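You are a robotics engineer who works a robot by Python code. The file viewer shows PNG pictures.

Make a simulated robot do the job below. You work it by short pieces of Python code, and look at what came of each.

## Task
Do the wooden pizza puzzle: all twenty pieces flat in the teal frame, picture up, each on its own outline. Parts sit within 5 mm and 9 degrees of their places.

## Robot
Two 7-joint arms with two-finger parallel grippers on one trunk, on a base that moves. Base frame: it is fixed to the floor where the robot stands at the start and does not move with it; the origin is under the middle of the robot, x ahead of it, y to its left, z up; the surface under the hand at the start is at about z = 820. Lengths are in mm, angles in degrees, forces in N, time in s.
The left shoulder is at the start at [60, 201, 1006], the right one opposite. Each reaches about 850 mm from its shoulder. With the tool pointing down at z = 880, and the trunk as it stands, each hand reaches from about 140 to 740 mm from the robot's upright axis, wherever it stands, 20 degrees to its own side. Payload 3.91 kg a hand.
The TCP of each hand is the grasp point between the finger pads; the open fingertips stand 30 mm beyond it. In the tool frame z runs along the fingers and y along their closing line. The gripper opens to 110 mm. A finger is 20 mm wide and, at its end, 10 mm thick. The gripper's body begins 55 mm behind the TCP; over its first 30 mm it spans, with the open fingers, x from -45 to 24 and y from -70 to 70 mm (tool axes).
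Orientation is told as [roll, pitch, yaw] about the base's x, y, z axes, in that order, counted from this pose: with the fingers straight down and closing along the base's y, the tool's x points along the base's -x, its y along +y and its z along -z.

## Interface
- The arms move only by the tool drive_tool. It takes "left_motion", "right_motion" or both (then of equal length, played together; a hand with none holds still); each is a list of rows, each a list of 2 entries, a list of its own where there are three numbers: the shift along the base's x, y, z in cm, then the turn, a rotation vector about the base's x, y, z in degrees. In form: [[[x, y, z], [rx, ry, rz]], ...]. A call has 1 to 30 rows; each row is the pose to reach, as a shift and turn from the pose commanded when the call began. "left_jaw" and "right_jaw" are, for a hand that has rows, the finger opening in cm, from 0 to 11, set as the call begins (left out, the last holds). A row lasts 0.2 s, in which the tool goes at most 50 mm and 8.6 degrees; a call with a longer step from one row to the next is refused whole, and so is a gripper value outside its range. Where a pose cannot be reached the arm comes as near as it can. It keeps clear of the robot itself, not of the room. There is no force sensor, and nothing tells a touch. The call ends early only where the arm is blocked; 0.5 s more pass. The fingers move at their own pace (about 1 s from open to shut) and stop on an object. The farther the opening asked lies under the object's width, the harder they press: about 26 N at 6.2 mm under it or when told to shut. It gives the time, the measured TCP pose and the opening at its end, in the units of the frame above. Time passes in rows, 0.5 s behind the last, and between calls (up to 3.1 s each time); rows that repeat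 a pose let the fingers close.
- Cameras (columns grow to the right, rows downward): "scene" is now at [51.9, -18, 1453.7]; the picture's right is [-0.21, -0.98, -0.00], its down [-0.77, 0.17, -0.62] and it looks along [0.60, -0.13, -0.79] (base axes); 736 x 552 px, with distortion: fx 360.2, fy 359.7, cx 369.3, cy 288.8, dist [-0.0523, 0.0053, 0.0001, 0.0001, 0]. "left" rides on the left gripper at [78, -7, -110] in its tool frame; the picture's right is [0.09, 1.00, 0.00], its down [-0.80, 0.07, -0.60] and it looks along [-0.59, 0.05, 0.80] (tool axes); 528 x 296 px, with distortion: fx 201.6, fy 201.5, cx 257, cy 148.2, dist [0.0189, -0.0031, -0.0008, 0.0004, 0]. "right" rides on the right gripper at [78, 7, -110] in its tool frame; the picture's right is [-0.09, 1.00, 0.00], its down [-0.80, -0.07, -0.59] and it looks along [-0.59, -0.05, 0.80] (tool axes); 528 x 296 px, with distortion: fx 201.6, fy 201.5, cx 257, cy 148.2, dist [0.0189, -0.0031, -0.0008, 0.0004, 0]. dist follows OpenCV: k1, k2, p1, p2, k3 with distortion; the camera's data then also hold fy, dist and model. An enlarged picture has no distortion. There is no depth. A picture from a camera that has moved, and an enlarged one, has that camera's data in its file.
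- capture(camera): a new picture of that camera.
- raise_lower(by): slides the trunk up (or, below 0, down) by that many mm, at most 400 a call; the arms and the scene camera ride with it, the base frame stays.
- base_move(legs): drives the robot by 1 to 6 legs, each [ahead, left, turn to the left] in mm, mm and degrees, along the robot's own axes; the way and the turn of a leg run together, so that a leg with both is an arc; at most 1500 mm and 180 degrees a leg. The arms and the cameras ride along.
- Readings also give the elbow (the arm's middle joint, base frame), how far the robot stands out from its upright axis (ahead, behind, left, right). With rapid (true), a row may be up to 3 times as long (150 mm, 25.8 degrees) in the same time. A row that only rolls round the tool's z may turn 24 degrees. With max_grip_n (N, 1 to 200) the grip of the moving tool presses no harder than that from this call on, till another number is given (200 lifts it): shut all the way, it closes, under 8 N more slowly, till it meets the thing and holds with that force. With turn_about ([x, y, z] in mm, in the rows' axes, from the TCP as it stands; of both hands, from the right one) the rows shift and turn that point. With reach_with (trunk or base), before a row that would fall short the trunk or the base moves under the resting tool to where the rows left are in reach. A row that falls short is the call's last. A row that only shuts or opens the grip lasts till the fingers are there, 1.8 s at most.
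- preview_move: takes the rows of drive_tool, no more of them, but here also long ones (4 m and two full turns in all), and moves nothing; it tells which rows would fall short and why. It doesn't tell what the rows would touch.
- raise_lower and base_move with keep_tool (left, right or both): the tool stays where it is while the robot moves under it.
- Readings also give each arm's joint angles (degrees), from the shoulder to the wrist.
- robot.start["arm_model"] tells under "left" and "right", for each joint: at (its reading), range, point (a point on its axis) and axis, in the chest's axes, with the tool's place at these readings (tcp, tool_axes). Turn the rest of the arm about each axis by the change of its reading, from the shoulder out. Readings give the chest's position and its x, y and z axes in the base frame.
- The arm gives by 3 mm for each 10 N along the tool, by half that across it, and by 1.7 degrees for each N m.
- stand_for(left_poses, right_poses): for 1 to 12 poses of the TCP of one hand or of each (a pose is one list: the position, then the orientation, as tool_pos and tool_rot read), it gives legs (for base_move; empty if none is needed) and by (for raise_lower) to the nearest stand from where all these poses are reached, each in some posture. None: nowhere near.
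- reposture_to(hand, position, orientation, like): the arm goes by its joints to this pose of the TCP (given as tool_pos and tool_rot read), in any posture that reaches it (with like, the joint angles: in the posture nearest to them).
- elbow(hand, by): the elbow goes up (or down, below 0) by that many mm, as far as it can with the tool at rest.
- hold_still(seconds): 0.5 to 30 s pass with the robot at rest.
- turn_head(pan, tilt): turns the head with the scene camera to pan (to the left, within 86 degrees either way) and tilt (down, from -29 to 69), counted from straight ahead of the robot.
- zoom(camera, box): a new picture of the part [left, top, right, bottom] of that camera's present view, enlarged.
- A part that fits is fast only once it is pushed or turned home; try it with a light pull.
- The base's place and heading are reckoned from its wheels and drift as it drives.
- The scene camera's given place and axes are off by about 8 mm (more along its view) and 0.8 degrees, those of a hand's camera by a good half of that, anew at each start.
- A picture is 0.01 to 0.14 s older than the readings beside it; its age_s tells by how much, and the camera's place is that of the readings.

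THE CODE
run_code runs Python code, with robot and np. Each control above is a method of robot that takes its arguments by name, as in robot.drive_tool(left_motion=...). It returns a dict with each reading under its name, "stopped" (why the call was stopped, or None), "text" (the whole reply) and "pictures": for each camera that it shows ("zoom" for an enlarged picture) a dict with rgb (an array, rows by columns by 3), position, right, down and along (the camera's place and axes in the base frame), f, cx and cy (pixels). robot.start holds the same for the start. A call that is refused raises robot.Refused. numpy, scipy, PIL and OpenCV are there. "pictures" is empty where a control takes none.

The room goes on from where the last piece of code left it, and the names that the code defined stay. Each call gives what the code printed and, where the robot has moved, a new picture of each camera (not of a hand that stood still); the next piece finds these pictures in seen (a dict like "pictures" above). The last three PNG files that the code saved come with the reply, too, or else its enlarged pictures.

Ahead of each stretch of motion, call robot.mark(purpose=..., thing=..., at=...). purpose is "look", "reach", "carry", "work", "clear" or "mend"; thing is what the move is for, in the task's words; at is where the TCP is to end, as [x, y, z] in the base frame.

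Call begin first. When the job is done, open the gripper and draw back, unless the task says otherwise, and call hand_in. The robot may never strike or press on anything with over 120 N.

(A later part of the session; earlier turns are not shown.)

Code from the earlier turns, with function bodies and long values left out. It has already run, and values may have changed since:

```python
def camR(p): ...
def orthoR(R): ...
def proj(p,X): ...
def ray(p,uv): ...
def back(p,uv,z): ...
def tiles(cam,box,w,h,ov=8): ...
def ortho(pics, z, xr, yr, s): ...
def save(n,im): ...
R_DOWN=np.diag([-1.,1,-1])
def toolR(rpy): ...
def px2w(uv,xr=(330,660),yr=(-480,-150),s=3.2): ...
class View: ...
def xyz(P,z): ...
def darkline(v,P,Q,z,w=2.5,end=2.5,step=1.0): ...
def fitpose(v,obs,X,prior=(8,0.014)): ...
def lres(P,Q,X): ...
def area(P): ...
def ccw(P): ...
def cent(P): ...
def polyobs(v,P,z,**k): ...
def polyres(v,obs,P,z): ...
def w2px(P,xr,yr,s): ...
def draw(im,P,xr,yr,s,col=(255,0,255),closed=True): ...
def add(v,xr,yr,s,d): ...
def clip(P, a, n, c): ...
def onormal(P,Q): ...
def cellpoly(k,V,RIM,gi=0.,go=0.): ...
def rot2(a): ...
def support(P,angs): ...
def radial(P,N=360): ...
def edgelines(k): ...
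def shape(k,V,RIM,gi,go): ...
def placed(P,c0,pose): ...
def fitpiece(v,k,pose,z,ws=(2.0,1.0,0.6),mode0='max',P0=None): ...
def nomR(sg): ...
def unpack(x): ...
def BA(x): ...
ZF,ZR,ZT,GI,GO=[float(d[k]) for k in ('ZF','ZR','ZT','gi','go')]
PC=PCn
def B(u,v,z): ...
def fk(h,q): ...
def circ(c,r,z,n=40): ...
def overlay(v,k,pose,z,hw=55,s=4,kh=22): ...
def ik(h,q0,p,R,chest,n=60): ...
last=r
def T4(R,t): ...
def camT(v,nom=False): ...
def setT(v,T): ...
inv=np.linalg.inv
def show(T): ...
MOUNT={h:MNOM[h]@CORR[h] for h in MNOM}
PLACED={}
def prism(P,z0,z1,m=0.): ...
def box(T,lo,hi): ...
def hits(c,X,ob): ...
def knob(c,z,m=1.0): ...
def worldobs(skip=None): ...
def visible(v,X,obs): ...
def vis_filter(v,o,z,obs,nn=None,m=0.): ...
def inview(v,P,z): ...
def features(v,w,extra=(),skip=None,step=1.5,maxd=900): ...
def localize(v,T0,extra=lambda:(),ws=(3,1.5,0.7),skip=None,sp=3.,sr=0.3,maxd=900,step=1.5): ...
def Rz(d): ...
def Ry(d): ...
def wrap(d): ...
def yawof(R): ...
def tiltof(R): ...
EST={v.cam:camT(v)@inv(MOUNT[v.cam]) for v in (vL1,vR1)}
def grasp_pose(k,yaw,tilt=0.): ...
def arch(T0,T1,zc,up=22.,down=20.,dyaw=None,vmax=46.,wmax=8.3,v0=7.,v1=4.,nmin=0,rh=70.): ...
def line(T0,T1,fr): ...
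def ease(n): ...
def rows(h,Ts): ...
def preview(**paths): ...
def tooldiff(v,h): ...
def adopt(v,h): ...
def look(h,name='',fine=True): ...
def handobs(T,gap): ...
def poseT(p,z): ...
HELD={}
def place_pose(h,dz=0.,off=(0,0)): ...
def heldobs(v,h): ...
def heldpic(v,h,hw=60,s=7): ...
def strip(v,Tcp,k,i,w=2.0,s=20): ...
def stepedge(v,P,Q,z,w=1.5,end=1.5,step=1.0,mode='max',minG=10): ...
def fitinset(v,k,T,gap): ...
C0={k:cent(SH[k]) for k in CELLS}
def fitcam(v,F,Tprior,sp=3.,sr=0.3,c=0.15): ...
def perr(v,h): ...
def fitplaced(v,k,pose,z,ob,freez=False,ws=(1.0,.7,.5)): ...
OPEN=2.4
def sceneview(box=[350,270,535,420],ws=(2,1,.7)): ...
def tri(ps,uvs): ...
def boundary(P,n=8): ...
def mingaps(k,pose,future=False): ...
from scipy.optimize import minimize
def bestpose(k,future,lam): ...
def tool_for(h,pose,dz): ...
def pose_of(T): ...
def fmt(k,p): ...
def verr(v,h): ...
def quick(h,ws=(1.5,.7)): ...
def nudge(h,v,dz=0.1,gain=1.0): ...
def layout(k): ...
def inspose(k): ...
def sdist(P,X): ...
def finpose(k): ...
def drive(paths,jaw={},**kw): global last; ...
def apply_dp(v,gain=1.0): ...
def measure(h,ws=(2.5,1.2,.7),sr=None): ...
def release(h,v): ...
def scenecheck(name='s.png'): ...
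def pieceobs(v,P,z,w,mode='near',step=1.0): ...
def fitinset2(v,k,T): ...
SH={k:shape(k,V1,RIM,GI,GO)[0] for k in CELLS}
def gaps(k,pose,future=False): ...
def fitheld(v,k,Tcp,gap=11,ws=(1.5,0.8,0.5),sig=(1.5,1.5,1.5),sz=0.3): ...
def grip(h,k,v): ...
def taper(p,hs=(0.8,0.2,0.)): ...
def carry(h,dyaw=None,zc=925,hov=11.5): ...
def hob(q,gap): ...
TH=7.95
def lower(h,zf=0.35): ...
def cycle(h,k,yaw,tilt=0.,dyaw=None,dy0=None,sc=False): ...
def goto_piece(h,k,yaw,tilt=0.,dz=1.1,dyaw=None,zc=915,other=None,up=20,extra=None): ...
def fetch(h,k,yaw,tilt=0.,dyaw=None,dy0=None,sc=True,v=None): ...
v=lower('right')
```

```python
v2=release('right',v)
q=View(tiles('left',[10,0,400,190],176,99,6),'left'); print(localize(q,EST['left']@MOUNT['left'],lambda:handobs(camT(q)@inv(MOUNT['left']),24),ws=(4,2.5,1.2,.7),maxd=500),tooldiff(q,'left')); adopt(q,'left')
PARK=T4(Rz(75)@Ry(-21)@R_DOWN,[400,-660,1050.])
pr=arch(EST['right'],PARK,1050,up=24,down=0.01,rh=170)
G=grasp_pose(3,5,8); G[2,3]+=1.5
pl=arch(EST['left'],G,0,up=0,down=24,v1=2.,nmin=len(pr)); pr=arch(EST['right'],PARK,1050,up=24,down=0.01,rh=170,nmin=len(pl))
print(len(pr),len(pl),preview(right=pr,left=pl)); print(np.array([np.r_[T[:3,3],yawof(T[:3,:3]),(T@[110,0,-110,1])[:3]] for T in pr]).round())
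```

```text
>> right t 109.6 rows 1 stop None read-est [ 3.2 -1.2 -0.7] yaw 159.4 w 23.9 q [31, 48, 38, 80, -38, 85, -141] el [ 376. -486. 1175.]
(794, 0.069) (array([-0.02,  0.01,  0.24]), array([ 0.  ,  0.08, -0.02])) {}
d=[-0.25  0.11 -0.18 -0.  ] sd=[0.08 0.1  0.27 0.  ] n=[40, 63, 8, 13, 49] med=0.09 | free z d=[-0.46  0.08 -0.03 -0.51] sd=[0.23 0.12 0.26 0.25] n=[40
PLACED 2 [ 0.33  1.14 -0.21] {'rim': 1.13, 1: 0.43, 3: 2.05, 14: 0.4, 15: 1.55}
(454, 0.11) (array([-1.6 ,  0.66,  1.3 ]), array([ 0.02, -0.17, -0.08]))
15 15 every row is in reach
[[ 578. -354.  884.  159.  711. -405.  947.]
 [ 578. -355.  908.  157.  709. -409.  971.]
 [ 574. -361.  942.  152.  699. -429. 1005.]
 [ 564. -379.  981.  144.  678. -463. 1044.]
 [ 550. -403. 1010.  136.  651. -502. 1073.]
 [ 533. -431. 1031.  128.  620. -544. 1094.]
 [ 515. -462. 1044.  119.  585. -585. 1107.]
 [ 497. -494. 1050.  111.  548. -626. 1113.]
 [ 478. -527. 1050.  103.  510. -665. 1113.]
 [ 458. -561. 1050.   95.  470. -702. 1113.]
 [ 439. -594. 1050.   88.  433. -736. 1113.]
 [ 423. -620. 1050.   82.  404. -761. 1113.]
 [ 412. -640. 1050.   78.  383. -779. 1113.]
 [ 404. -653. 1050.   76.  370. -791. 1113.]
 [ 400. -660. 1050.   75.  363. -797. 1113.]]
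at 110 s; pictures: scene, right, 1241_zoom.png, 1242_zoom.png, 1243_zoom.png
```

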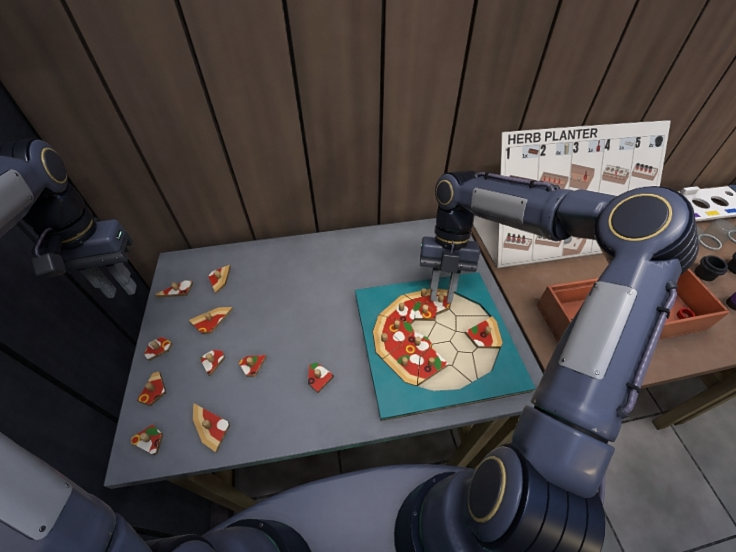

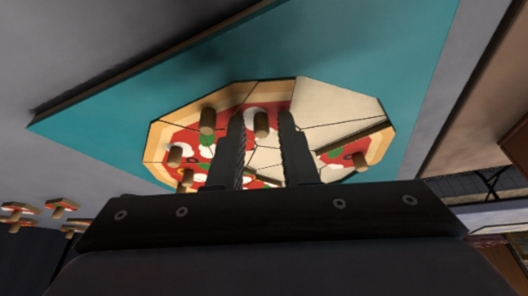

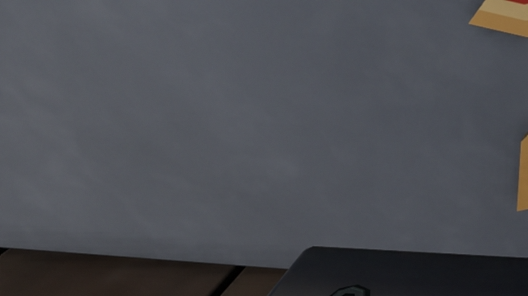

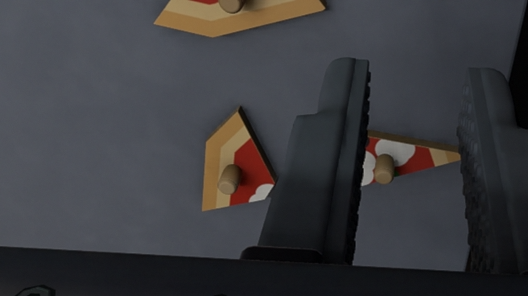

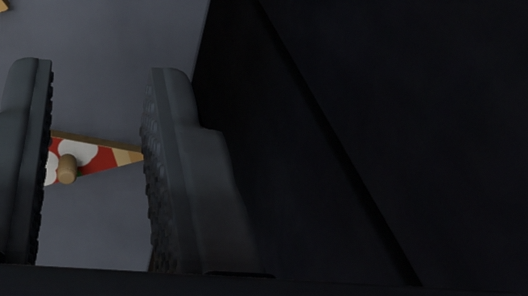

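```python
robot.mark(purpose='reach',thing='pizza piece 3',at=G[:3,3].round().tolist())
drive(dict(left=pl,right=pr))
def at_piece(h,k):
    v=look(h); print(localize(v,EST[h]@MOUNT[h],lambda:handobs(camT(v)@inv(MOUNT[h]),OPEN*10),ws=(4,2.5,1.2,.7),maxd=380),tooldiff(v,h),np.sqrt(np.diag(v.cov)).round(2))
    adopt(v,h); apply_dp(v)
    Tcp,info=fitheld(v,k,inv(camT(v))@poseT(PC[k],ZT),OPEN*10,ws=(.8,.6)); print(info); v.Tcp=Tcp
    kn=MOUNT[h]@Tcp@[0,0,9,1]; tips=[(EST[h]@[sx*10,0,30,1])[2]-ZT for sx in (-1,1)]
    print('knob mid in tool',kn[:3].round(1),'tips over piece',np.round(tips,1)); return v
v=at_piece('left',3); save('a.png',overlay(v,3,PC[3],ZT,hw=60,s=6,kh=18))
vs=scenecheck(); apply_dp(vs,.8)
for k in PLACED: print(k,fmt(k,PLACED[k]),mingaps(k,PLACED[k],True))
```

```text
>> left t 113.7 rows 15 stop None read-est [ 0.2  0.  -1.4] yaw 4.9 w 23.6 q [-9, 38, -13, 93, -18, 42, 15] el [ 372.  174. 1266.]
>> right t 113.7 rows 15 stop None read-est [ 2.4 -0.8 -2.6] yaw 75.4 w 23.9 q [74, 17, 25, 66, -3, 96, -127] el [ 187. -488. 1279.]
(162, 0.031) (array([ 0.65,  0.44, -1.46]), array([-0.04,  0.12, -0.23])) [0.45 0.44 0.45 0.46 0.63 0.43]
held d=[ 0.    0.03 -0.03  0.05] sd=[0.1  0.11 0.14 0.19] n=[19, 24, 0, 86, 33, 135] med=0.03 per-edge=[-0.02, 0.04, -0.03, 0.06, 0.01]
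knob mid in tool [ 0.7 -0.3 24.7] tips over piece [5.3 2.6]
scene (2049, 0.074) [ 0.9 -0.7  0.7] {1: array([-0.03,  0.07, -0.21]), 10: array([0.01, 0.51, 0.02]), 18: array([ 0.17,  0.05, -0.09])}
14 [-0.35  0.16 -0.03] {1: 2.07, 2: 0.37, 13: 0.67, 15: 1.0, 19: 0.62}
5 [-0.9   0.07 -0.34] {'rim': 0.48, 4: 1.64, 6: -0.03, 16: 0.59}
11 [ 0.31 -0.23 -0.19] {'rim': 1.09, 10: 1.07, 12: 0.12, 18: 0.05}
10 [-0.22  0.53 -0.34] {'rim': 0.27, 9: 1.39, 11: 1.07, 18: -0.09}
13 [-0.26 -0.11 -0.34] {'rim': 1.03, 1: 1.49, 12: 0.72, 14: 0.67, 19: 0.73}
1 [ 0.67 -0.17 -0.03] {'rim': 0.32, 2: 0.46, 13: 1.49, 14: 2.07}
12 [-0.07  0.2   0.26] {'rim': 0.78, 11: 0.12, 13: 0.72, 18: 0.92, 19: 1.12}
9 [-0.94  0.27 -0.44] {'rim': 3.33, 8: -0.01, 10: 1.39, 17: 1.49, 18: 1.54}
18 [-0.88  1.27 -0.16] {9: 1.54, 10: -0.09, 11: 0.05, 12: 0.92, 17: 1.72, 19: 2.44, 20: 2.46}
2 [ 0.34  1.1  -0.26] {'rim': 1.1, 1: 0.46, 3: 1.99, 14: 0.37, 15: 1.55}
at 114 s; pictures: scene, right, left, a.png, s.png
```

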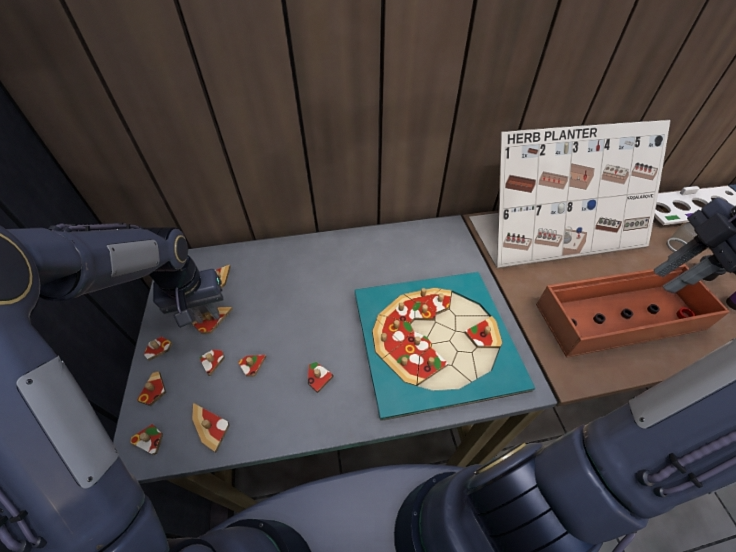

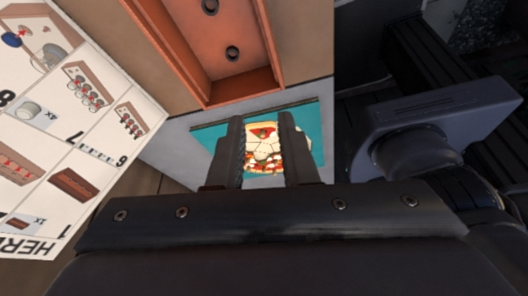

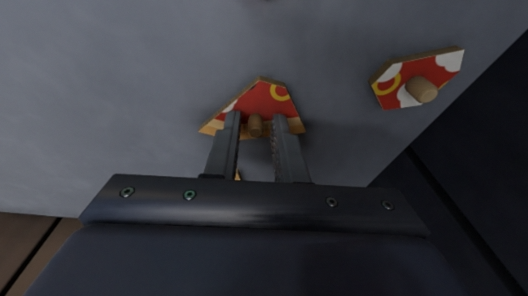

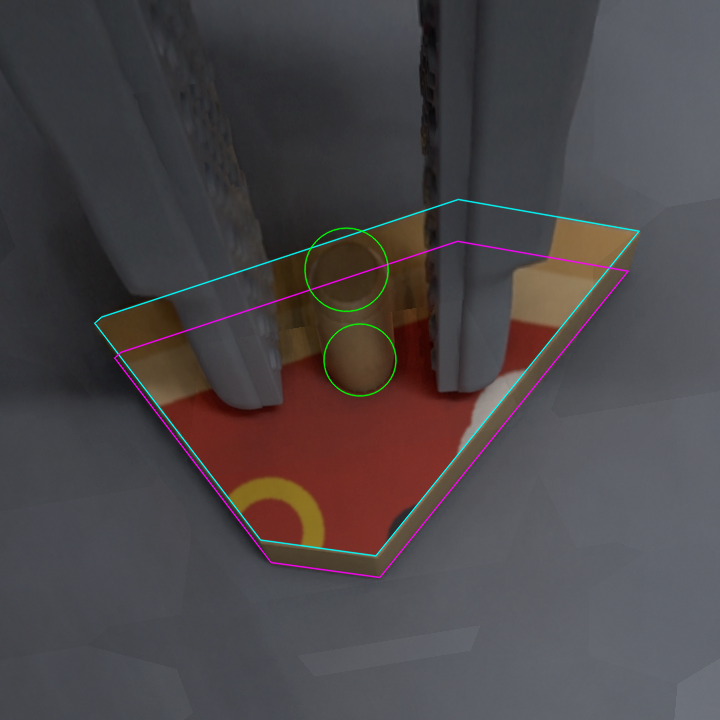

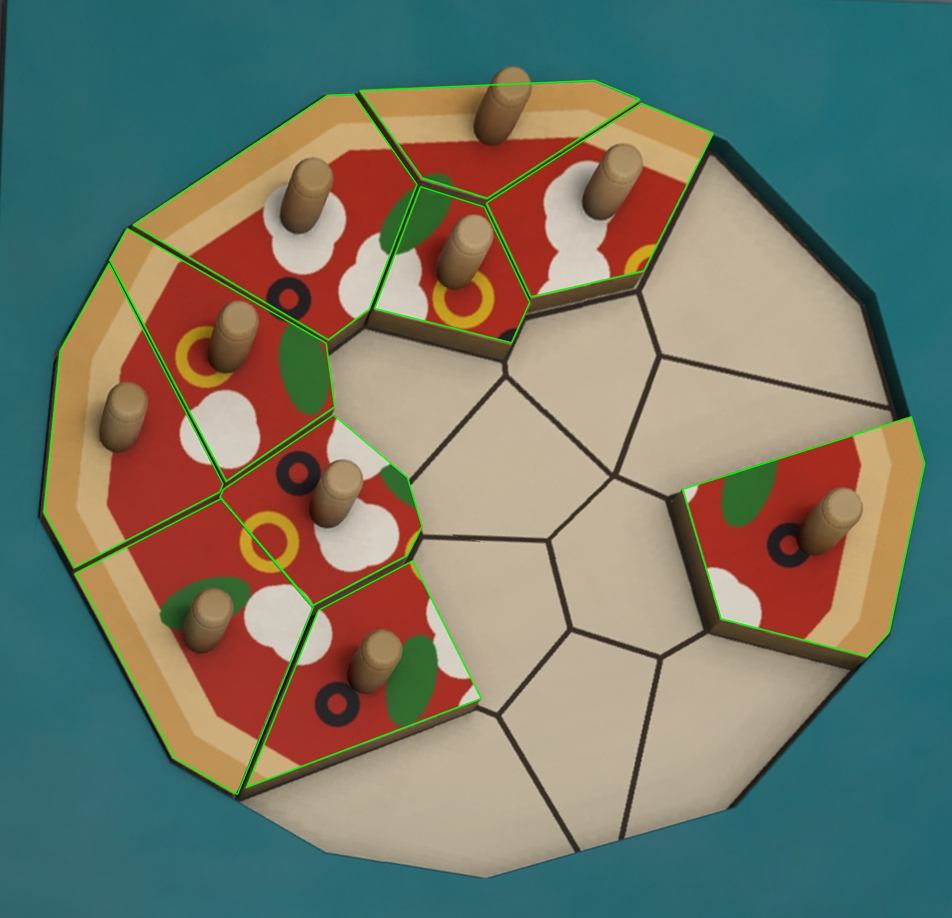

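```python
v=fetch('left',3,0,0,-64,sc=False,v=v)
```

```text
>> left t 114.7 rows 1 stop None read-est [-0.5 -0.7  0.6] yaw 4.8 w 11.0 q [-9, 38, -14, 93, -18, 42, 16] el [ 370.  172. 1266.]
(57, 0.045) (array([ 0.12, -0.15,  0.17]), array([-0.01, -0.03, -0.  ]))
held d=[ 0.16 -0.14  0.12 -0.11] sd=[0.11 0.12 0.09 0.18] n=[36, 19, 0, 86, 33, 135] med=0.03 per-edge=[-0.01, 0.03, -0.03, 0.04, -0.02]
>> left t 118.7 rows 20 stop None read-est [ 1.5 -1.5  1.2] yaw -58.9 w 11.0 q [-50, 80, 9, 38, -22, 71, 1] el [ 374. -110. 1146.]
(635, 0.062) (array([-1.88, -0.55,  0.41]), array([-0.06, -0.09,  0.54])) [0.12 0.14 0.1  0.17 0.13 0.15] {}
held d=[ 0.02  0.03 -0.01  0.01] sd=[0.1  0.1  0.09 0.16] n=[36, 19, 0, 84, 33, 136] med=0.03 per-edge=[-0.0, 0.04, -0.02, 0.03, -0.01]
piece off (array([-3.88,  0.15, 11.92]), array([-0.06, -0.09,  0.27])) gaps {'rim': 2.03, 2: 3.44}
ins [-2.09  0.7  -0.26] {'rim': 2.3, 2: 2.44}
at 119 s; pictures: scene, left, a.png
```

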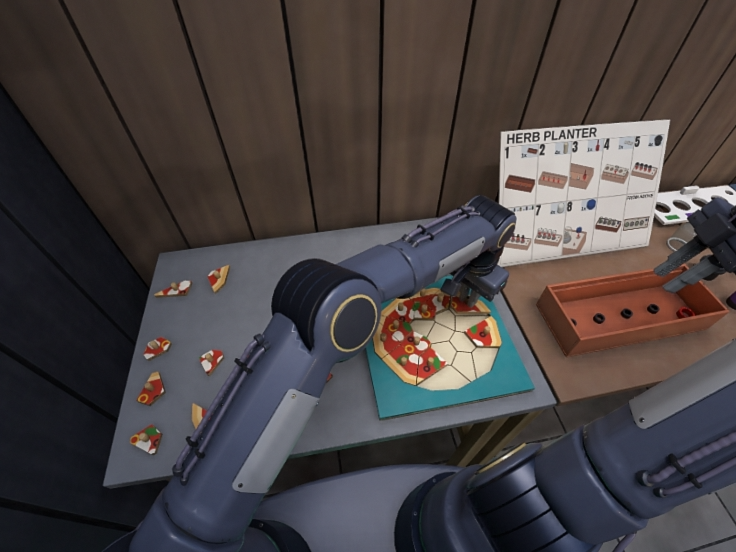

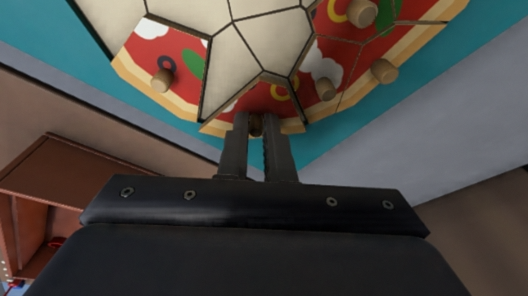

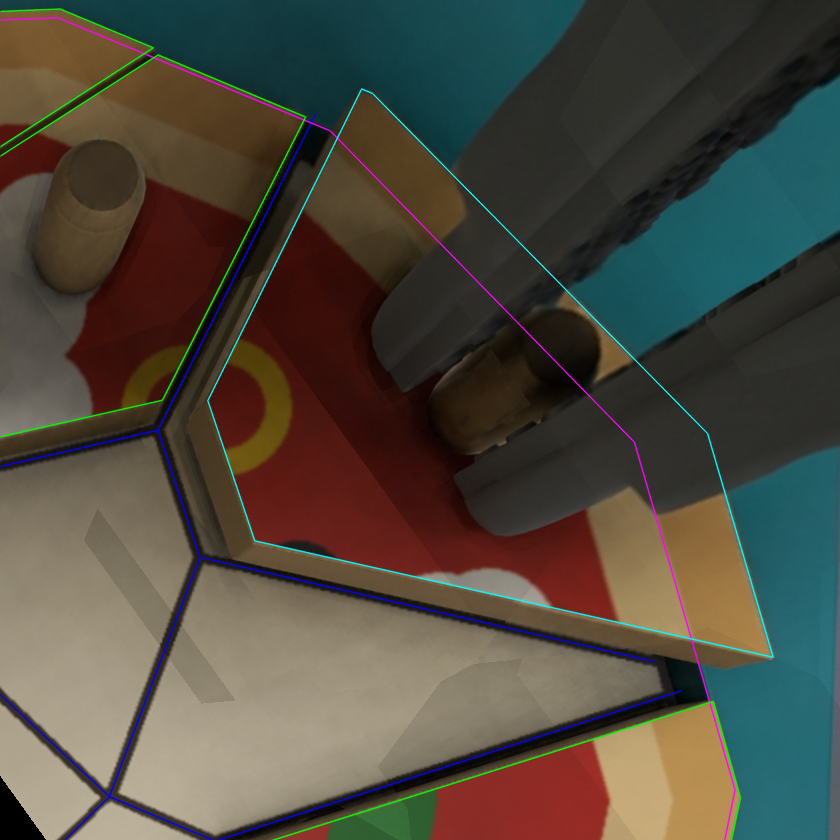

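```python
def finpose(k):
    po=lambda x:dict(c=C0[k]+x[:2],a=np.radians(x[2]))
    def f(x):
        g=gaps(k,po(x),True); s=0
        for j,a in g.items():
            a=np.sort(a)[:4]
            s+=np.exp(-(a-0.1)/0.25).mean() if (j=='rim' or j in PLACED) else 0.7*np.exp(-a/1.2).mean()
        return s+0.08*(((x[:2]-layout(k))**2).sum()+6*x[2]**2)
    return po(minimize(f,np.zeros(3),method='Nelder-Mead',options=dict(initial_simplex=np.r_[np.zeros((1,3)),np.eye(3)*.3],xatol=.01,fatol=1e-5)).x)
keep=dict(PLACED)
for k in [3,6,8,4,7,19,15,16,17,20]:
    i_,f_=inspose(k),finpose(k); print(k,'ins',fmt(k,i_),mingaps(k,i_),'fin',fmt(k,f_),mingaps(k,f_,True)); PLACED[k]=f_
PLACED.clear(); PLACED.update(keep)
v=lower('left')
```

```text
3 ins [-2.07  0.7  -0.31] {'rim': 2.3, 2: 2.46} fin [ 0.24 -0.18  0.  ] {'rim': 0.7, 2: 2.03, 4: 1.27, 15: 1.25}
6 ins [-0.52  4.17 -0.39] {'rim': 1.68, 5: 1.67} fin [-0.56  0.05 -0.19] {'rim': 0.5, 5: 0.56, 7: 0.94, 16: 1.44}
8 ins [ 0.42 -2.97  0.38] {'rim': 0.66, 9: 0.53} fin [-0.51 -0.03 -0.  ] {'rim': 0.5, 7: 1.24, 9: 0.48, 17: 1.47}
4 ins [-0.36  2.55 -0.01] {3: 2.19, 5: 2.15} fin [ 0.04 -0.3  -0.02] {'rim': 0.7, 3: 1.16, 5: 1.66, 15: 1.26, 16: 1.16, 20: 1.69}
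7 ins [ 2.98  0.61 -0.  ] {6: 2.17, 8: 2.22} fin [-0.27  0.05 -0.  ] {'rim': 0.75, 6: 0.93, 8: 1.05, 16: 1.27, 17: 1.13}
19 ins [-2.06 -2.25 -0.03] {12: 3.09, 14: 2.11, 18: 2.33} fin [-0.29  0.34  0.  ] {12: 0.74, 13: 0.79, 14: 1.01, 15: 1.36, 18: 2.0, 20: 1.06}
15 ins [-1.05  0.09 -0.02] {2: 2.64, 3: 1.66, 4: 0.99, 14: 1.36, 19: 1.2} fin [ 0.59 -0.25  0.  ] {2: 1.12, 3: 0.82, 4: 1.23, 14: 1.0, 16: 2.05, 19: 1.65, 20: 1.6}
16 ins [ 0.82  2.61 -0.  ] {4: 1.42, 5: 2.87, 6: 3.46, 7: 1.25, 15: 2.12} fin [-0.4  -0.13 -0.04] {4: 1.47, 5: 0.6, 6: 1.04, 7: 0.92, 15: 2.45, 17: 1.02, 20: 1.37}
17 ins [ 0.72  0.24 -0.04] {7: 1.77, 8: 2.04, 9: 1.61, 16: 1.08, 18: 1.19} fin [-0.47  0.2  -0.  ] {7: 0.98, 8: 0.96, 9: 1.1, 16: 1.32, 18: 1.75, 20: 1.47}
20 ins [-0.    0.03  0.  ] {4: 1.73, 15: 1.62, 16: 1.39, 17: 1.47, 18: 2.43, 19: 1.04} fin [-0.04 -0.08 -0.  ] {4: 1.63, 15: 1.57, 16: 1.29, 17: 1.44, 18: 2.53, 19: 1.15}
ins [-2.07  0.7  -0.31] {'rim': 2.3, 2: 2.46} fin [ 0.24 -0.18  0.  ] {'rim': 0.7, 2: 2.03}
>> left t 120.1 rows 6 stop None read-est [ 2.  -0.9  0.5] yaw -59.8 w 11.0 q [-50, 82, 9, 37, -22, 70, 0] el [ 378. -110. 1139.]
(631, 0.061) (array([-0.23,  0.85,  0.52]), array([ 0.07, -0.02, -0.52])) [0.11 0.12 0.09 0.16 0.13 0.15] {}
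held d=[-0.01 -0.03 -0.01 -0.02] sd=[0.1  0.1  0.1  0.16] n=[36, 19, 0, 86, 33, 135] med=0.04 per-edge=[-0.01, 0.03, -0.03, 0.04, -0.02]
piece off (array([-0.  ,  0.67,  0.85]), array([ 0.07, -0.02, -0.52])) gaps {'rim': 0.99, 2: 1.53}
max corner off 1.29
at 120 s; pictures: scene, left, b.png
```

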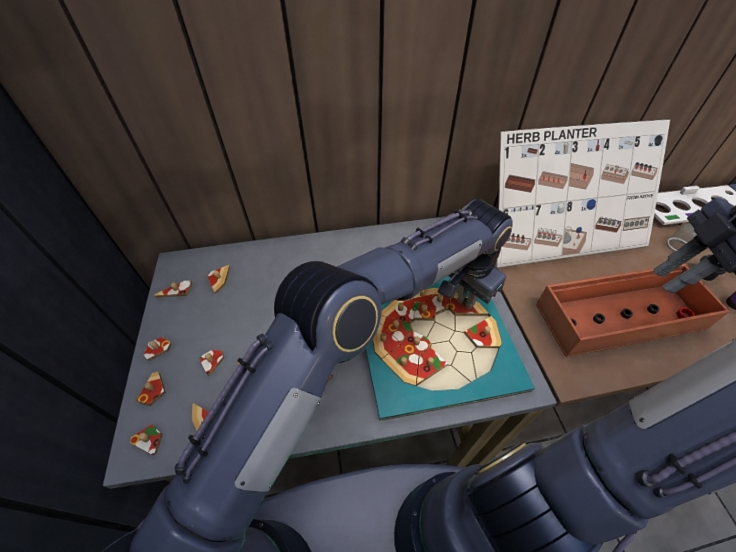

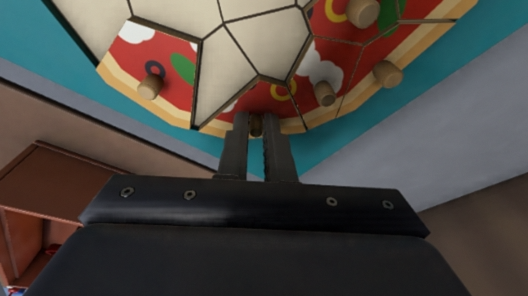

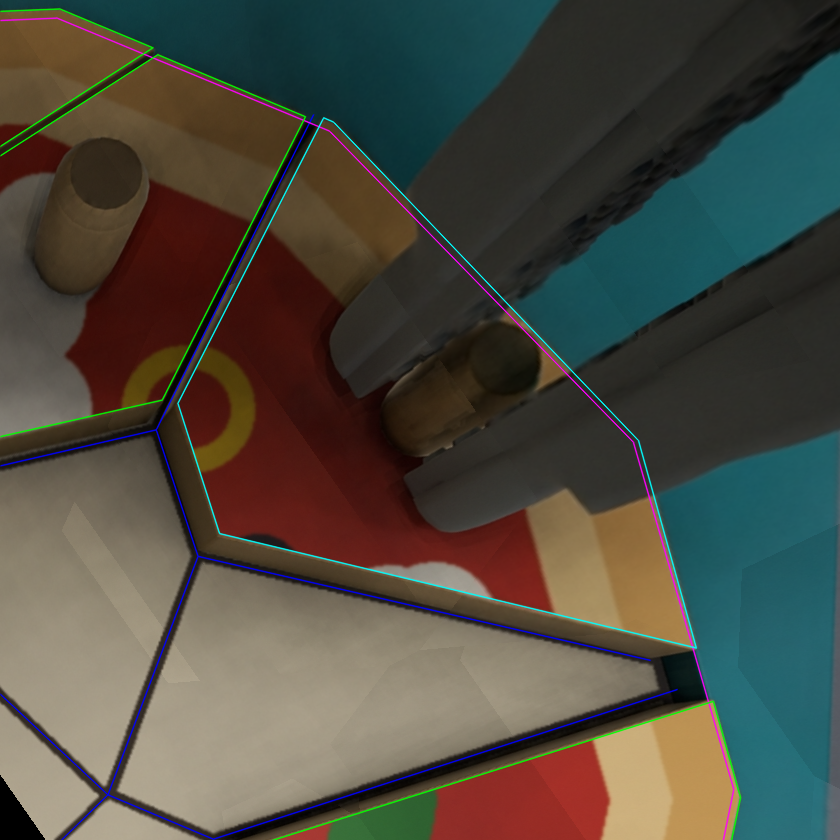

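```python
HP=np.array([[x,y,z,1] for x,y,z in [(-45,70,-55),(-45,-70,-55),(24,70,-55),(24,-70,-55),(108,25,-110),(108,-25,-110),(108,25,-150),(108,-25,-150),(55,55,-200),(-55,55,-200),(55,-55,-200),(-55,-55,-200)]],float)
def preview(**paths):
    if 'left' in paths:
        X=np.concatenate([(T@HP.T).T for T in paths['left']]); print('   hand extent x',X[:,0].min().round(),X[:,0].max().round(),'y',X[:,1].min().round(),X[:,1].max().round())
        assert X[:,1].max()<332 and X[:,0].max()<850
    return robot.preview_move(**{h+'_motion':rows(h,T) for h,T in paths.items()})['text']
LAM={8:0.0006}
def inspose(k):
    po=lambda x:dict(c=C0[k]+x[:2],a=np.radians(x[2])); lam=LAM.get(k,0.005)
    def f(x):
        g=gaps(k,po(x)); return sum(np.exp(-np.sort(a)[:4]/0.7).mean() for j,a in g.items())+lam*(x[0]**2+x[1]**2+6*x[2]**2)
    x=np.zeros(3)
    for s in (.5,1.): x=minimize(f,x,method='Nelder-Mead',options=dict(initial_simplex=x+np.r_[np.zeros((1,3)),np.eye(3)*s],xatol=.01,fatol=1e-7)).x
    return po(x)
def finpose(k):
    po=lambda x:dict(c=C0[k]+x[:2],a=np.radians(x[2]))
    def f(x):
        g=gaps(k,po(x),True); s=0
        for j,a in g.items():
            a=np.sort(a)[:4]
            s+=np.exp(-(a+(0 if j=='rim' else 0.2))/0.25).mean() if (j=='rim' or j in PLACED) else (1.5 if j in (15,16,17,20) else 0.8)*np.exp(-a/1.2).mean()
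        return s+0.05*(((x[:2]-layout(k))**2).sum()+6*x[2]**2)
    return po(minimize(f,np.zeros(3),method='Nelder-Mead',options=dict(initial_simplex=np.r_[np.zeros((1,3)),np.eye(3)*.3],xatol=.01,fatol=1e-5)).x)
def lower(h,zf=0.2):
    k,Tcp=HELD[h]; ins=inspose(k); fin=finpose(k); print('ins',fmt(k,ins),mingaps(k,ins),'fin',fmt(k,fin),mingaps(k,fin))
    mix=lambda u:dict(c=ins['c']*(1-u)+fin['c']*u,a=ins['a']*(1-u)+fin['a']*u)
    tight=min(mingaps(k,ins).values(),default=9)<1.7; far=np.linalg.norm(ins['c']-fin['c'])>7
    seq=([(0,10.),(0,8.8),(0,5.5)] if tight else [(0,9.3),(0,5.)])+([(.1,2.5),(.35,1.5),(.65,1.3),(.88,1.1),(.98,.8),(1,.5),(1,zf)] if far else [(.35,2.2),(.85,1.1),(1,.6),(1,zf)])
    drive({h:[tool_for(h,mix(u),z) for u,z in seq]})
    v=measure(h,(2.5,1.2,.7)); v.fin=fin; print('max corner off',verr(v,h)); save('b.png',heldpic(v,h)); return v
v2=release('left',v)
keep=dict(PLACED)
for k in [8,6,4,19,7,16,17,15,20]:
    i_,f_=inspose(k),finpose(k); print(k,'ins',fmt(k,i_),mingaps(k,i_),'fin',fmt(k,f_),mingaps(k,f_,True)); PLACED[k]=f_
PLACED.clear(); PLACED.update(keep)
v=fetch('left',8,-55,0,58,sc=True)
```

```text
>> left t 120.9 rows 1 stop None read-est [ 2.6 -1.6  0.1] yaw -59.4 w 23.8 q [-50, 82, 9, 37, -22, 71, 0] el [ 379. -109. 1139.]
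(639, 0.071) (array([0.35, 0.13, 0.19]), array([-0.06,  0.07,  0.3 ])) {}
d=[ 0.45  0.16  0.38 -0.  ] sd=[0.05 0.05 0.11 0.  ] n=[18, 26, 0, 86, 33, 136] med=0.04 | free z d=[ 0.03 -0.04  0.01 -0.08] sd=[0.08 0.1  0.1  0.2 ] n=[18
PLACED 3 [ 0.45  0.83 -0.14] {'rim': 0.83, 2: 1.03, 4: 1.14, 15: 0.34}
8 ins [  3.73 -14.31   3.48] {'rim': 1.29, 9: 1.07} fin [-0.51  0.25 -0.04] {'rim': 0.44, 7: 1.46, 9: 0.4, 17: 1.57}
6 ins [-0.57  5.02 -0.45] {'rim': 1.87, 5: 1.88} fin [-0.57 -0.18 -0.08] {'rim': 0.41, 5: 0.34, 7: 1.24, 16: 1.58}
4 ins [-0.43  3.01 -0.14] {3: 2.35, 5: 2.32} fin [ 0.24 -0.52 -0.1 ] {'rim': 0.45, 3: 0.87, 5: 1.86, 15: 1.35, 16: 1.44, 20: 1.94}
19 ins [-2.29 -2.66 -0.08] {12: 3.47, 14: 2.26, 18: 2.42} fin [-0.06  0.73  0.  ] {12: 0.39, 13: 0.41, 14: 0.88, 15: 1.73, 18: 1.93, 20: 1.5}
7 ins [ 3.12  0.61 -0.04] {6: 2.52, 8: 2.54} fin [-0.51 -0.11 -0.  ] {'rim': 0.48, 6: 1.03, 8: 1.29, 16: 1.46, 17: 1.41}
16 ins [ 1.05  2.89 -0.  ] {4: 1.6, 5: 3.04, 7: 1.57} fin [-0.9  -0.63 -0.12] {4: 2.03, 5: 0.27, 6: 0.48, 7: 0.76, 15: 2.56, 17: 1.36, 20: 2.06}
17 ins [ 0.74  0.06 -0.12] {7: 1.91, 8: 2.22, 9: 1.81, 16: 1.26, 18: 1.35} fin [-1.01  0.02  0.  ] {7: 0.78, 8: 0.62, 9: 1.01, 16: 1.63, 18: 2.15, 20: 2.01}
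15 ins [-1.79  0.48 -0.1 ] {2: 3.31, 3: 1.36, 4: 1.21, 14: 1.29, 16: 1.47, 19: 1.14} fin [ 0.67  0.17 -0.  ] {2: 0.95, 3: 0.29, 4: 1.75, 14: 0.56, 16: 3.25, 19: 1.6, 20: 1.37}
20 ins [-0.3   0.17  0.  ] {4: 2.2, 15: 1.7, 16: 1.96, 17: 1.71, 18: 2.22, 19: 1.58} fin [-0.06  0.01  0.  ] {4: 1.98, 15: 1.43, 16: 2.03, 17: 1.95, 18: 2.43, 19: 1.53}
   hand extent x 321.0 626.0 y -465.0 231.0
>> left t 125.0 rows 18 stop None read-est [ 2.8 -1.7 -1.3] yaw -55.0 w 23.8 q [-8, 14, -7, 135, -32, 36, -27] el [ 243.  216. 1318.]
(292, 0.063) (array([ 1.13, -0.86, -0.89]), array([-0.09,  0.07,  0.14])) [0.23 0.37 0.27 0.37 0.28 0.23]
held d=[-0.02 -0.01 -0.    0.03] sd=[0.11 0.08 0.1  0.2 ] n=[58, 87, 55, 47, 0, 84] med=0.05 per-edge=[0.05, 0.03, -0.01, 0.0, -0.02]
knob mid in tool [ 1.5 -0.4 23.7] tips over piece [2.7 2.7]
scene (2093, 0.074) [-0.3  0.1  0.2] {5: array([0.26, 0.04, 0.05]), 10: array([-0.04,  0.16,  0.02])}
>> left t 126.1 rows 1 stop None read-est [ 0.8 -0.4  0.4] yaw -55.0 w 10.8 q [-8, 14, -7, 135, -32, 36, -27] el [ 243.  216. 1318.]
(184, 0.068) (array([0.2 , 0.44, 0.42]), array([ 0.07, -0.02, -0.01]))
held d=[ 0.06  0.74 -0.12 -0.28] sd=[0.12 0.08 0.09 0.22] n=[55, 86, 55, 70, 0, 68] med=0.04 per-edge=[-0.01, 0.06, -0.01, -0.01, -0.01]
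   hand extent x 291.0 488.0 y -388.0 231.0
>> left t 129.9 rows 18 stop None read-est [ 1.  -1.8  0.9] yaw 6.3 w 10.9 q [-60, 60, 1, 80, -12, 58, 76] el [ 309.  -68. 1256.]
(451, 0.034) (array([-0.97,  0.39,  0.32]), array([ 0.11,  0.2 , -0.33])) [0.2  0.14 0.15 0.11 0.25 0.1 ] {}
held d=[-0.04  0.02  0.01  0.1 ] sd=[0.1  0.09 0.09 0.2 ] n=[56, 88, 55, 69, 0, 63] med=0.06 per-edge=[0.05, -0.05, 0.02, 0.13, 0.03]
piece off (array([  2.6 , -13.82,  11.92]), array([0.12, 0.2 , 3.16])) gaps {'rim': 0.28, 9: 1.9}
ins [  3.72 -14.3    3.48] {'rim': 1.29, 9: 1.01}
at 130 s; pictures: scene, left, s.png, a.png
```

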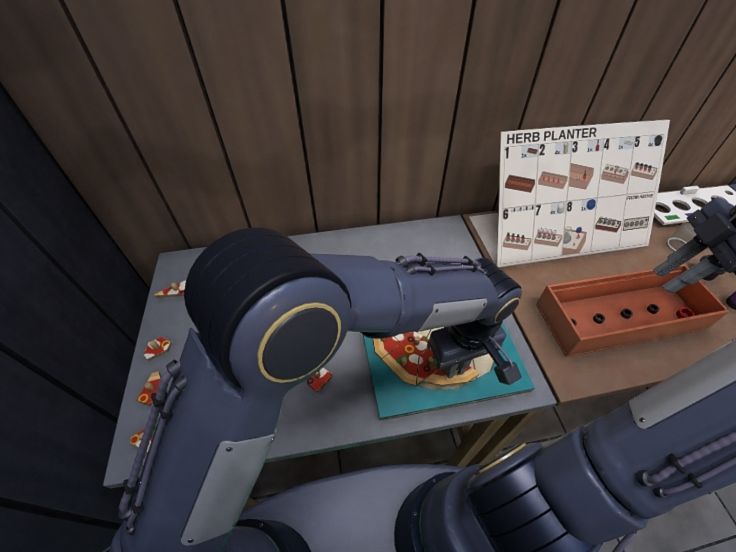

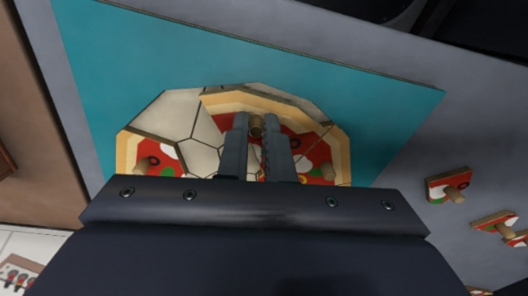

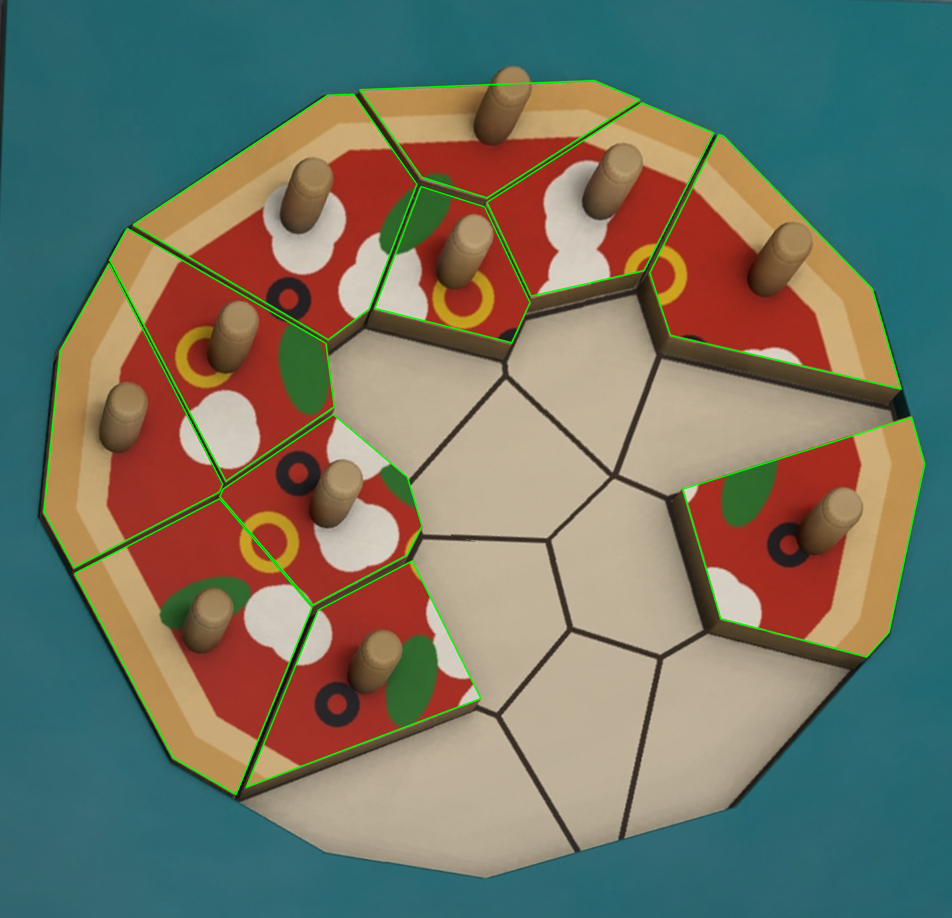

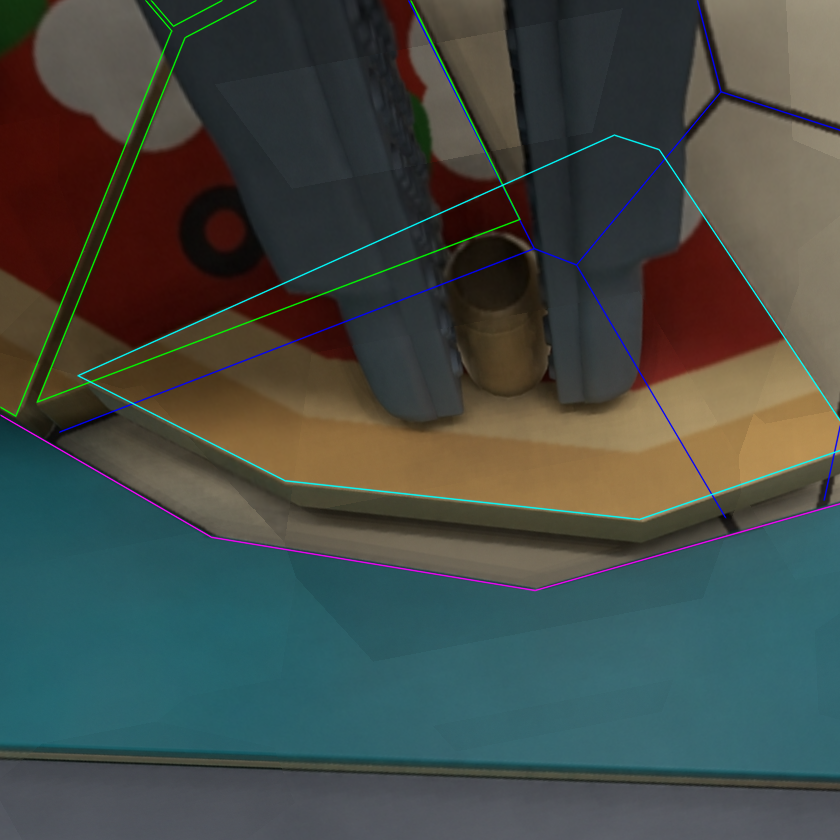

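```python
def enter(h,z=4.5):
    k,Tcp=HELD[h]; ins=inspose(k); print('ins',fmt(k,ins),mingaps(k,ins))
    drive({h:[tool_for(h,ins,q) for q in (10.2,9.2,7.,z+.5,z)]})
    v=measure(h,(2.5,1.2,.7)); save('a.png',heldpic(v,h)); v.ok=perr(v,h)[0][2]<z+1.3; print('entered',v.ok); return v
def home(h,v,zf=0.2):
    k,Tcp=HELD[h]; ins=pose_of(camT(v)@Tcp); fin=finpose(k); print('fin',fmt(k,fin),mingaps(k,fin))
    mix=lambda u:dict(c=ins['c']*(1-u)+fin['c']*u,a=ins['a']*(1-u)+fin['a']*u)
    far=np.linalg.norm(ins['c']-fin['c'])>7
    seq=[(.1,2.5),(.35,1.5),(.65,1.3),(.88,1.1),(.98,.8),(1,.5),(1,zf)] if far else [(.4,2.2),(.9,1.1),(1,.6),(1,zf)]
    drive({h:[tool_for(h,mix(u),z) for u,z in seq]})
    v=measure(h,(2.5,1.2,.7)); v.fin=fin; print('max corner off',verr(v,h)); save('b.png',heldpic(v,h)); return v
v=enter('left')
if v.ok: v=home('left',v)
```

```text
ins [  3.77 -14.57   3.57] {'rim': 1.28, 9: 1.07}
>> left t 131.2 rows 5 stop None read-est [ 3.7 -1.7 -0.8] yaw 6.9 w 10.9 q [-60, 61, 1, 80, -13, 57, 76] el [ 309.  -69. 1249.]
(434, 0.039) (array([ 0.63,  0.12, -0.53]), array([ 0.09, -0.17,  0.1 ])) [0.18 0.13 0.14 0.11 0.23 0.1 ] {}
held d=[-0.01 -0.02 -0.01  0.05] sd=[0.1  0.09 0.09 0.19] n=[56, 88, 55, 69, 0, 69] med=0.05 per-edge=[0.04, -0.06, 0.01, 0.08, 0.0]
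piece off (array([  4.49, -14.42,   4.02]), array([ 0.08, -0.18,  3.66])) gaps {'rim': 2.03, 9: 0.32}
entered True
fin [-0.54  0.22 -0.02] {'rim': 0.43, 9: 0.36}
>> left t 132.7 rows 7 stop None read-est [ 2.2 -2.1  1.5] yaw 3.5 w 10.9 q [-59, 59, 2, 84, -14, 55, 74] el [ 310.  -62. 1258.]
(422, 0.033) (array([-0.13, -0.85,  1.04]), array([-0.22, -0.12,  0.33])) [0.15 0.11 0.12 0.08 0.19 0.08] {}
held d=[-0.01  0.01  0.27  0.07] sd=[0.1  0.09 0.09 0.19] n=[56, 88, 55, 69, 0, 70] med=0.04 per-edge=[0.04, -0.05, 0.02, 0.09, 0.0]
piece off (array([-0.61, -0.76,  1.31]), array([-0.22, -0.12,  0.58])) gaps {'rim': 0.25, 9: 0.53}
max corner off 1.22
at 133 s; pictures: scene, left, a.png, b.png
```

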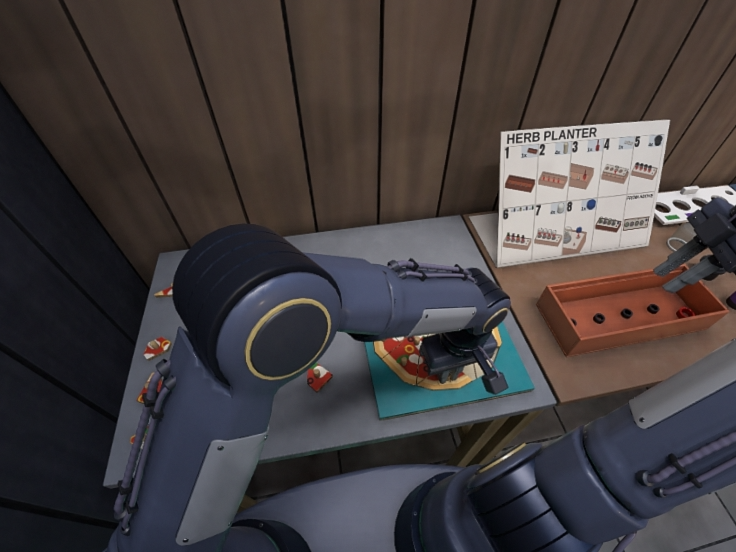

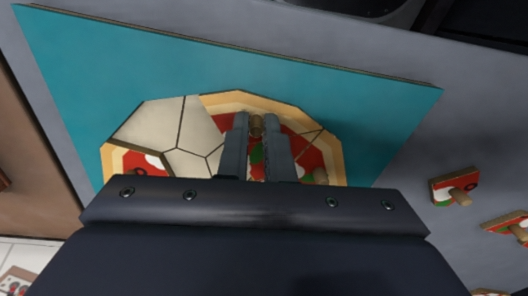

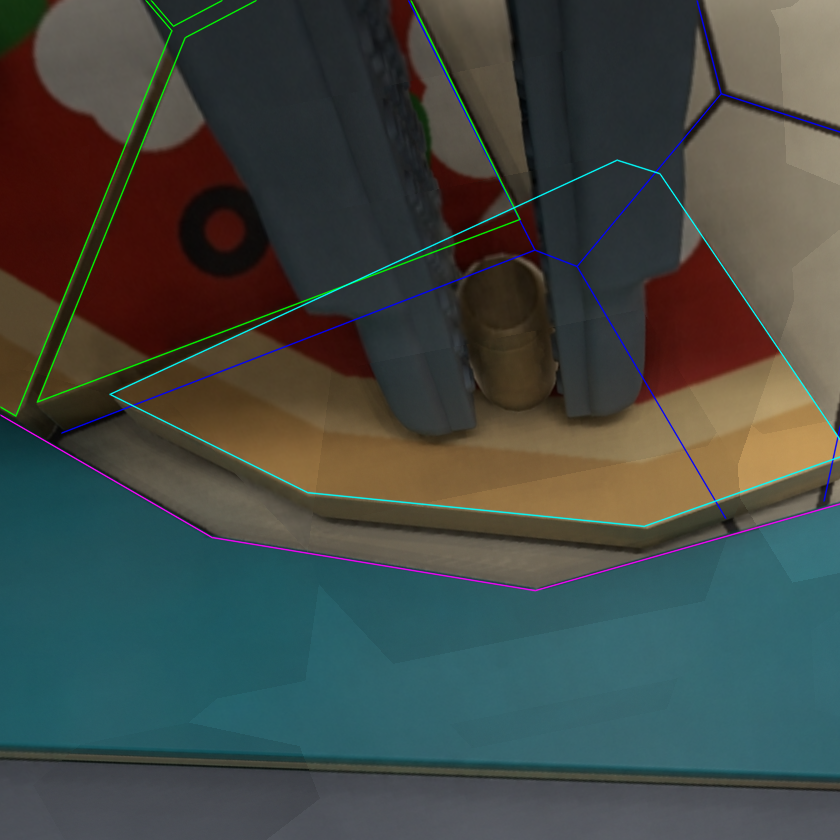

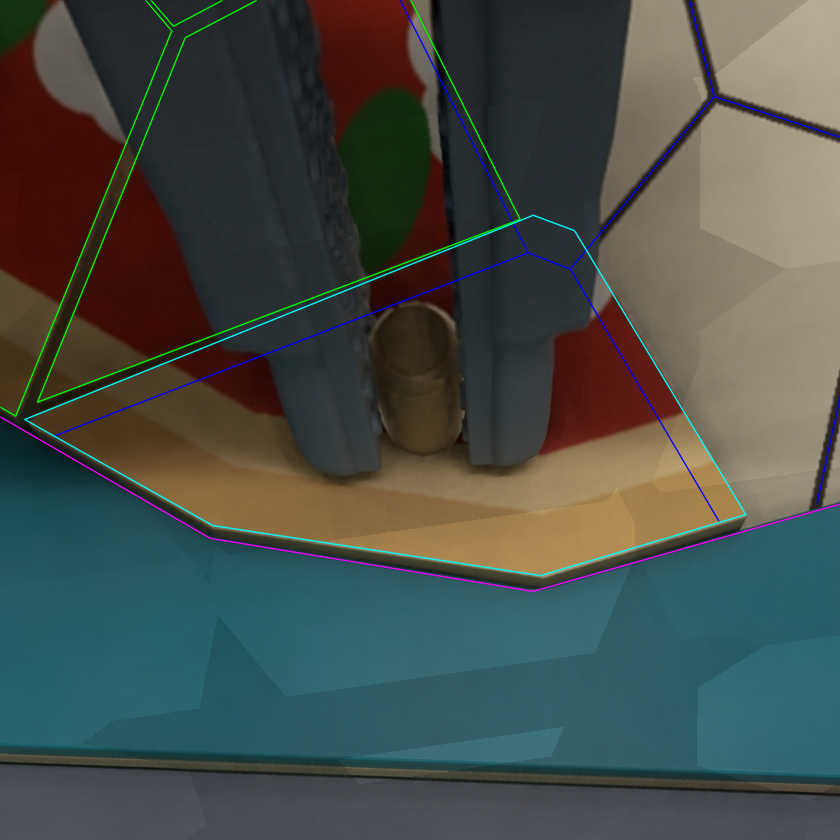

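```python
def release(h,v):
    k,Tcp=HELD[h]; T=camT(v)@Tcp; p0=pose_of(T); dz=T[2,3]-ZF-TH
    robot.mark(purpose='clear',thing=f'pizza piece {k}',at=EST[h][:3,3].round().tolist())
    T1=EST[h].copy()
    if dz>0.8: T1[2,3]-=dz-0.3
    drive({h:[T1]*(3 if dz>0.8 else 1)},{h:OPEN}); assert last[h+'_grip_width']>20
    PLACED[k]=p0; del HELD[h]
    v2=look(h); hb=lambda:handobs(camT(v2)@inv(MOUNT[h]),OPEN*10)
    print(localize(v2,EST[h]@MOUNT[h],lambda:hb()+[knob(p0['c'],ZF+TH),prism(placed(SH[k],C0[k],p0),ZF-1,ZF+TH,1.)],ws=(1.5,1.0,.7),skip=k,maxd=330,sr=.1),tooldiff(v2,h),{j:q for j,q in v2.dp.items() if np.abs(q).max()>.25})
    apply_dp(v2,.5); ob=hb()+[knob(p0['c'],ZF+TH)]
    PLACED[k],info=fitplaced(v2,k,p0,ZF+TH,ob,ws=(1.2,.8,.5)); print(info,'| free z',fitplaced(v2,k,PLACED[k],ZF+TH,ob,True,ws=(.6,))[1][:58])
    print('PLACED',k,fmt(k,PLACED[k]),mingaps(k,PLACED[k],True)); adopt(v2,h)
    return v2
v2=release('left',v)
v=cycle('left',6,5,0,-32,sc=True)
```

```text
>> left t 133.6 rows 3 stop None read-est [ 2.1 -0.9 -0.5] yaw 3.5 w 23.6 q [-59, 59, 2, 84, -14, 55, 74] el [ 310.  -59. 1256.]
(413, 0.033) (array([-0.11,  0.33,  0.17]), array([ 0.07, -0.01, -0.01])) {}
d=[-0.01  0.16 -0.23 -0.  ] sd=[0.04 0.08 0.07 0.  ] n=[56, 88, 55, 45, 0, 76] med=0.04 | free z d=[ 0.17  0.11 -0.04 -0.39] sd=[0.1  0.07 0.07 0.19] n=[56
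PLACED 8 [-0.61 -0.6   0.35] {'rim': 0.3, 7: 0.58, 9: 0.66, 17: 1.3}
   hand extent x 287.0 813.0 y -373.0 197.0
>> left t 137.8 rows 18 stop None read-est [ 1.7 -0.8 -1.5] yaw 4.8 w 23.6 q [-3, 62, -5, 47, -16, 72, 11] el [ 458.  153. 1165.]
(153, 0.057) (array([ 0.46, -0.25, -2.7 ]), array([-0.09,  0.04, -0.25])) [0.61 0.49 0.62 0.55 0.85 0.47]
held d=[ 0.01 -0.09 -0.12 -0.02] sd=[0.14 0.14 0.26 0.22] n=[56, 23, 37, 0, 65] med=0.05 per-edge=[-0.06, 0.04, -0.02, -0.01]
knob mid in tool [ 0.3  0.3 21.9] tips over piece [0.9 0.9]
scene (2174, 0.072) [ 1.2 -0.3  0.3] {}
>> left t 138.8 rows 1 stop None read-est [ 1.  -0.8  1. ] yaw 4.9 w 10.7 q [-3, 62, -5, 47, -16, 72, 11] el [ 457.  155. 1161.]
(84, 0.05) (array([0.31, 0.09, 0.48]), array([ 0.05, -0.03, -0.01]))
held d=[-0.06 -0.38  0.2   0.11] sd=[0.17 0.12 0.26 0.27] n=[56, 23, 18, 0, 88] med=0.05 per-edge=[-0.06, 0.06, -0.01, 0.03]
   hand extent x 312.0 813.0 y -468.0 197.0
>> left t 143.1 rows 21 stop None read-est [ 2.5 -1.7  0.9] yaw -27.0 w 10.7 q [-59, 72, 8, 58, -18, 69, 45] el [ 328. -108. 1199.]
(932, 0.053) (array([-1.16,  0.06,  0.86]), array([0.24, 0.25, 0.36])) [0.14 0.15 0.11 0.12 0.14 0.1 ] {}
held d=[ 0.02  0.01  0.05 -0.07] sd=[0.13 0.1  0.23 0.21] n=[56, 23, 9, 0, 87] med=0.08 per-edge=[-0.08, 0.04, -0.03, 0.06]
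piece off (array([-1.75,  5.04, 12.29]), array([0.24, 0.25, 0.11])) gaps {'rim': 0.62, 5: 2.95}
ins [-0.47  4.83 -0.3 ] {'rim': 1.9, 5: 1.9}
ins [-0.47  4.83 -0.3 ] {'rim': 1.9, 5: 1.9} fin [-0.48 -0.3  -0.  ] {'rim': 0.46, 5: 0.45}
>> left t 144.7 rows 6 stop None read-est [ 2.3 -2.6 -0.3] yaw -27.4 w 10.7 q [-59, 74, 8, 57, -18, 68, 44] el [ 328. -117. 1191.]
(777, 0.054) (array([-0.08, -0.03,  0.23]), array([ 0.24, -0.19, -0.34])) [0.13 0.16 0.11 0.13 0.15 0.11] {}
held d=[0.   0.01 0.01 0.12] sd=[0.12 0.1  0.22 0.2 ] n=[56, 23, 19, 0, 88] med=0.05 per-edge=[-0.04, 0.05, 0.01, 0.05]
piece off (array([-0.45, -0.18,  0.55]), array([ 0.24, -0.19, -0.33])) gaps {'rim': 0.34, 5: 0.62}
max corner off 0.37
at 145 s; pictures: scene, left, s.png, a.png, b.png
```

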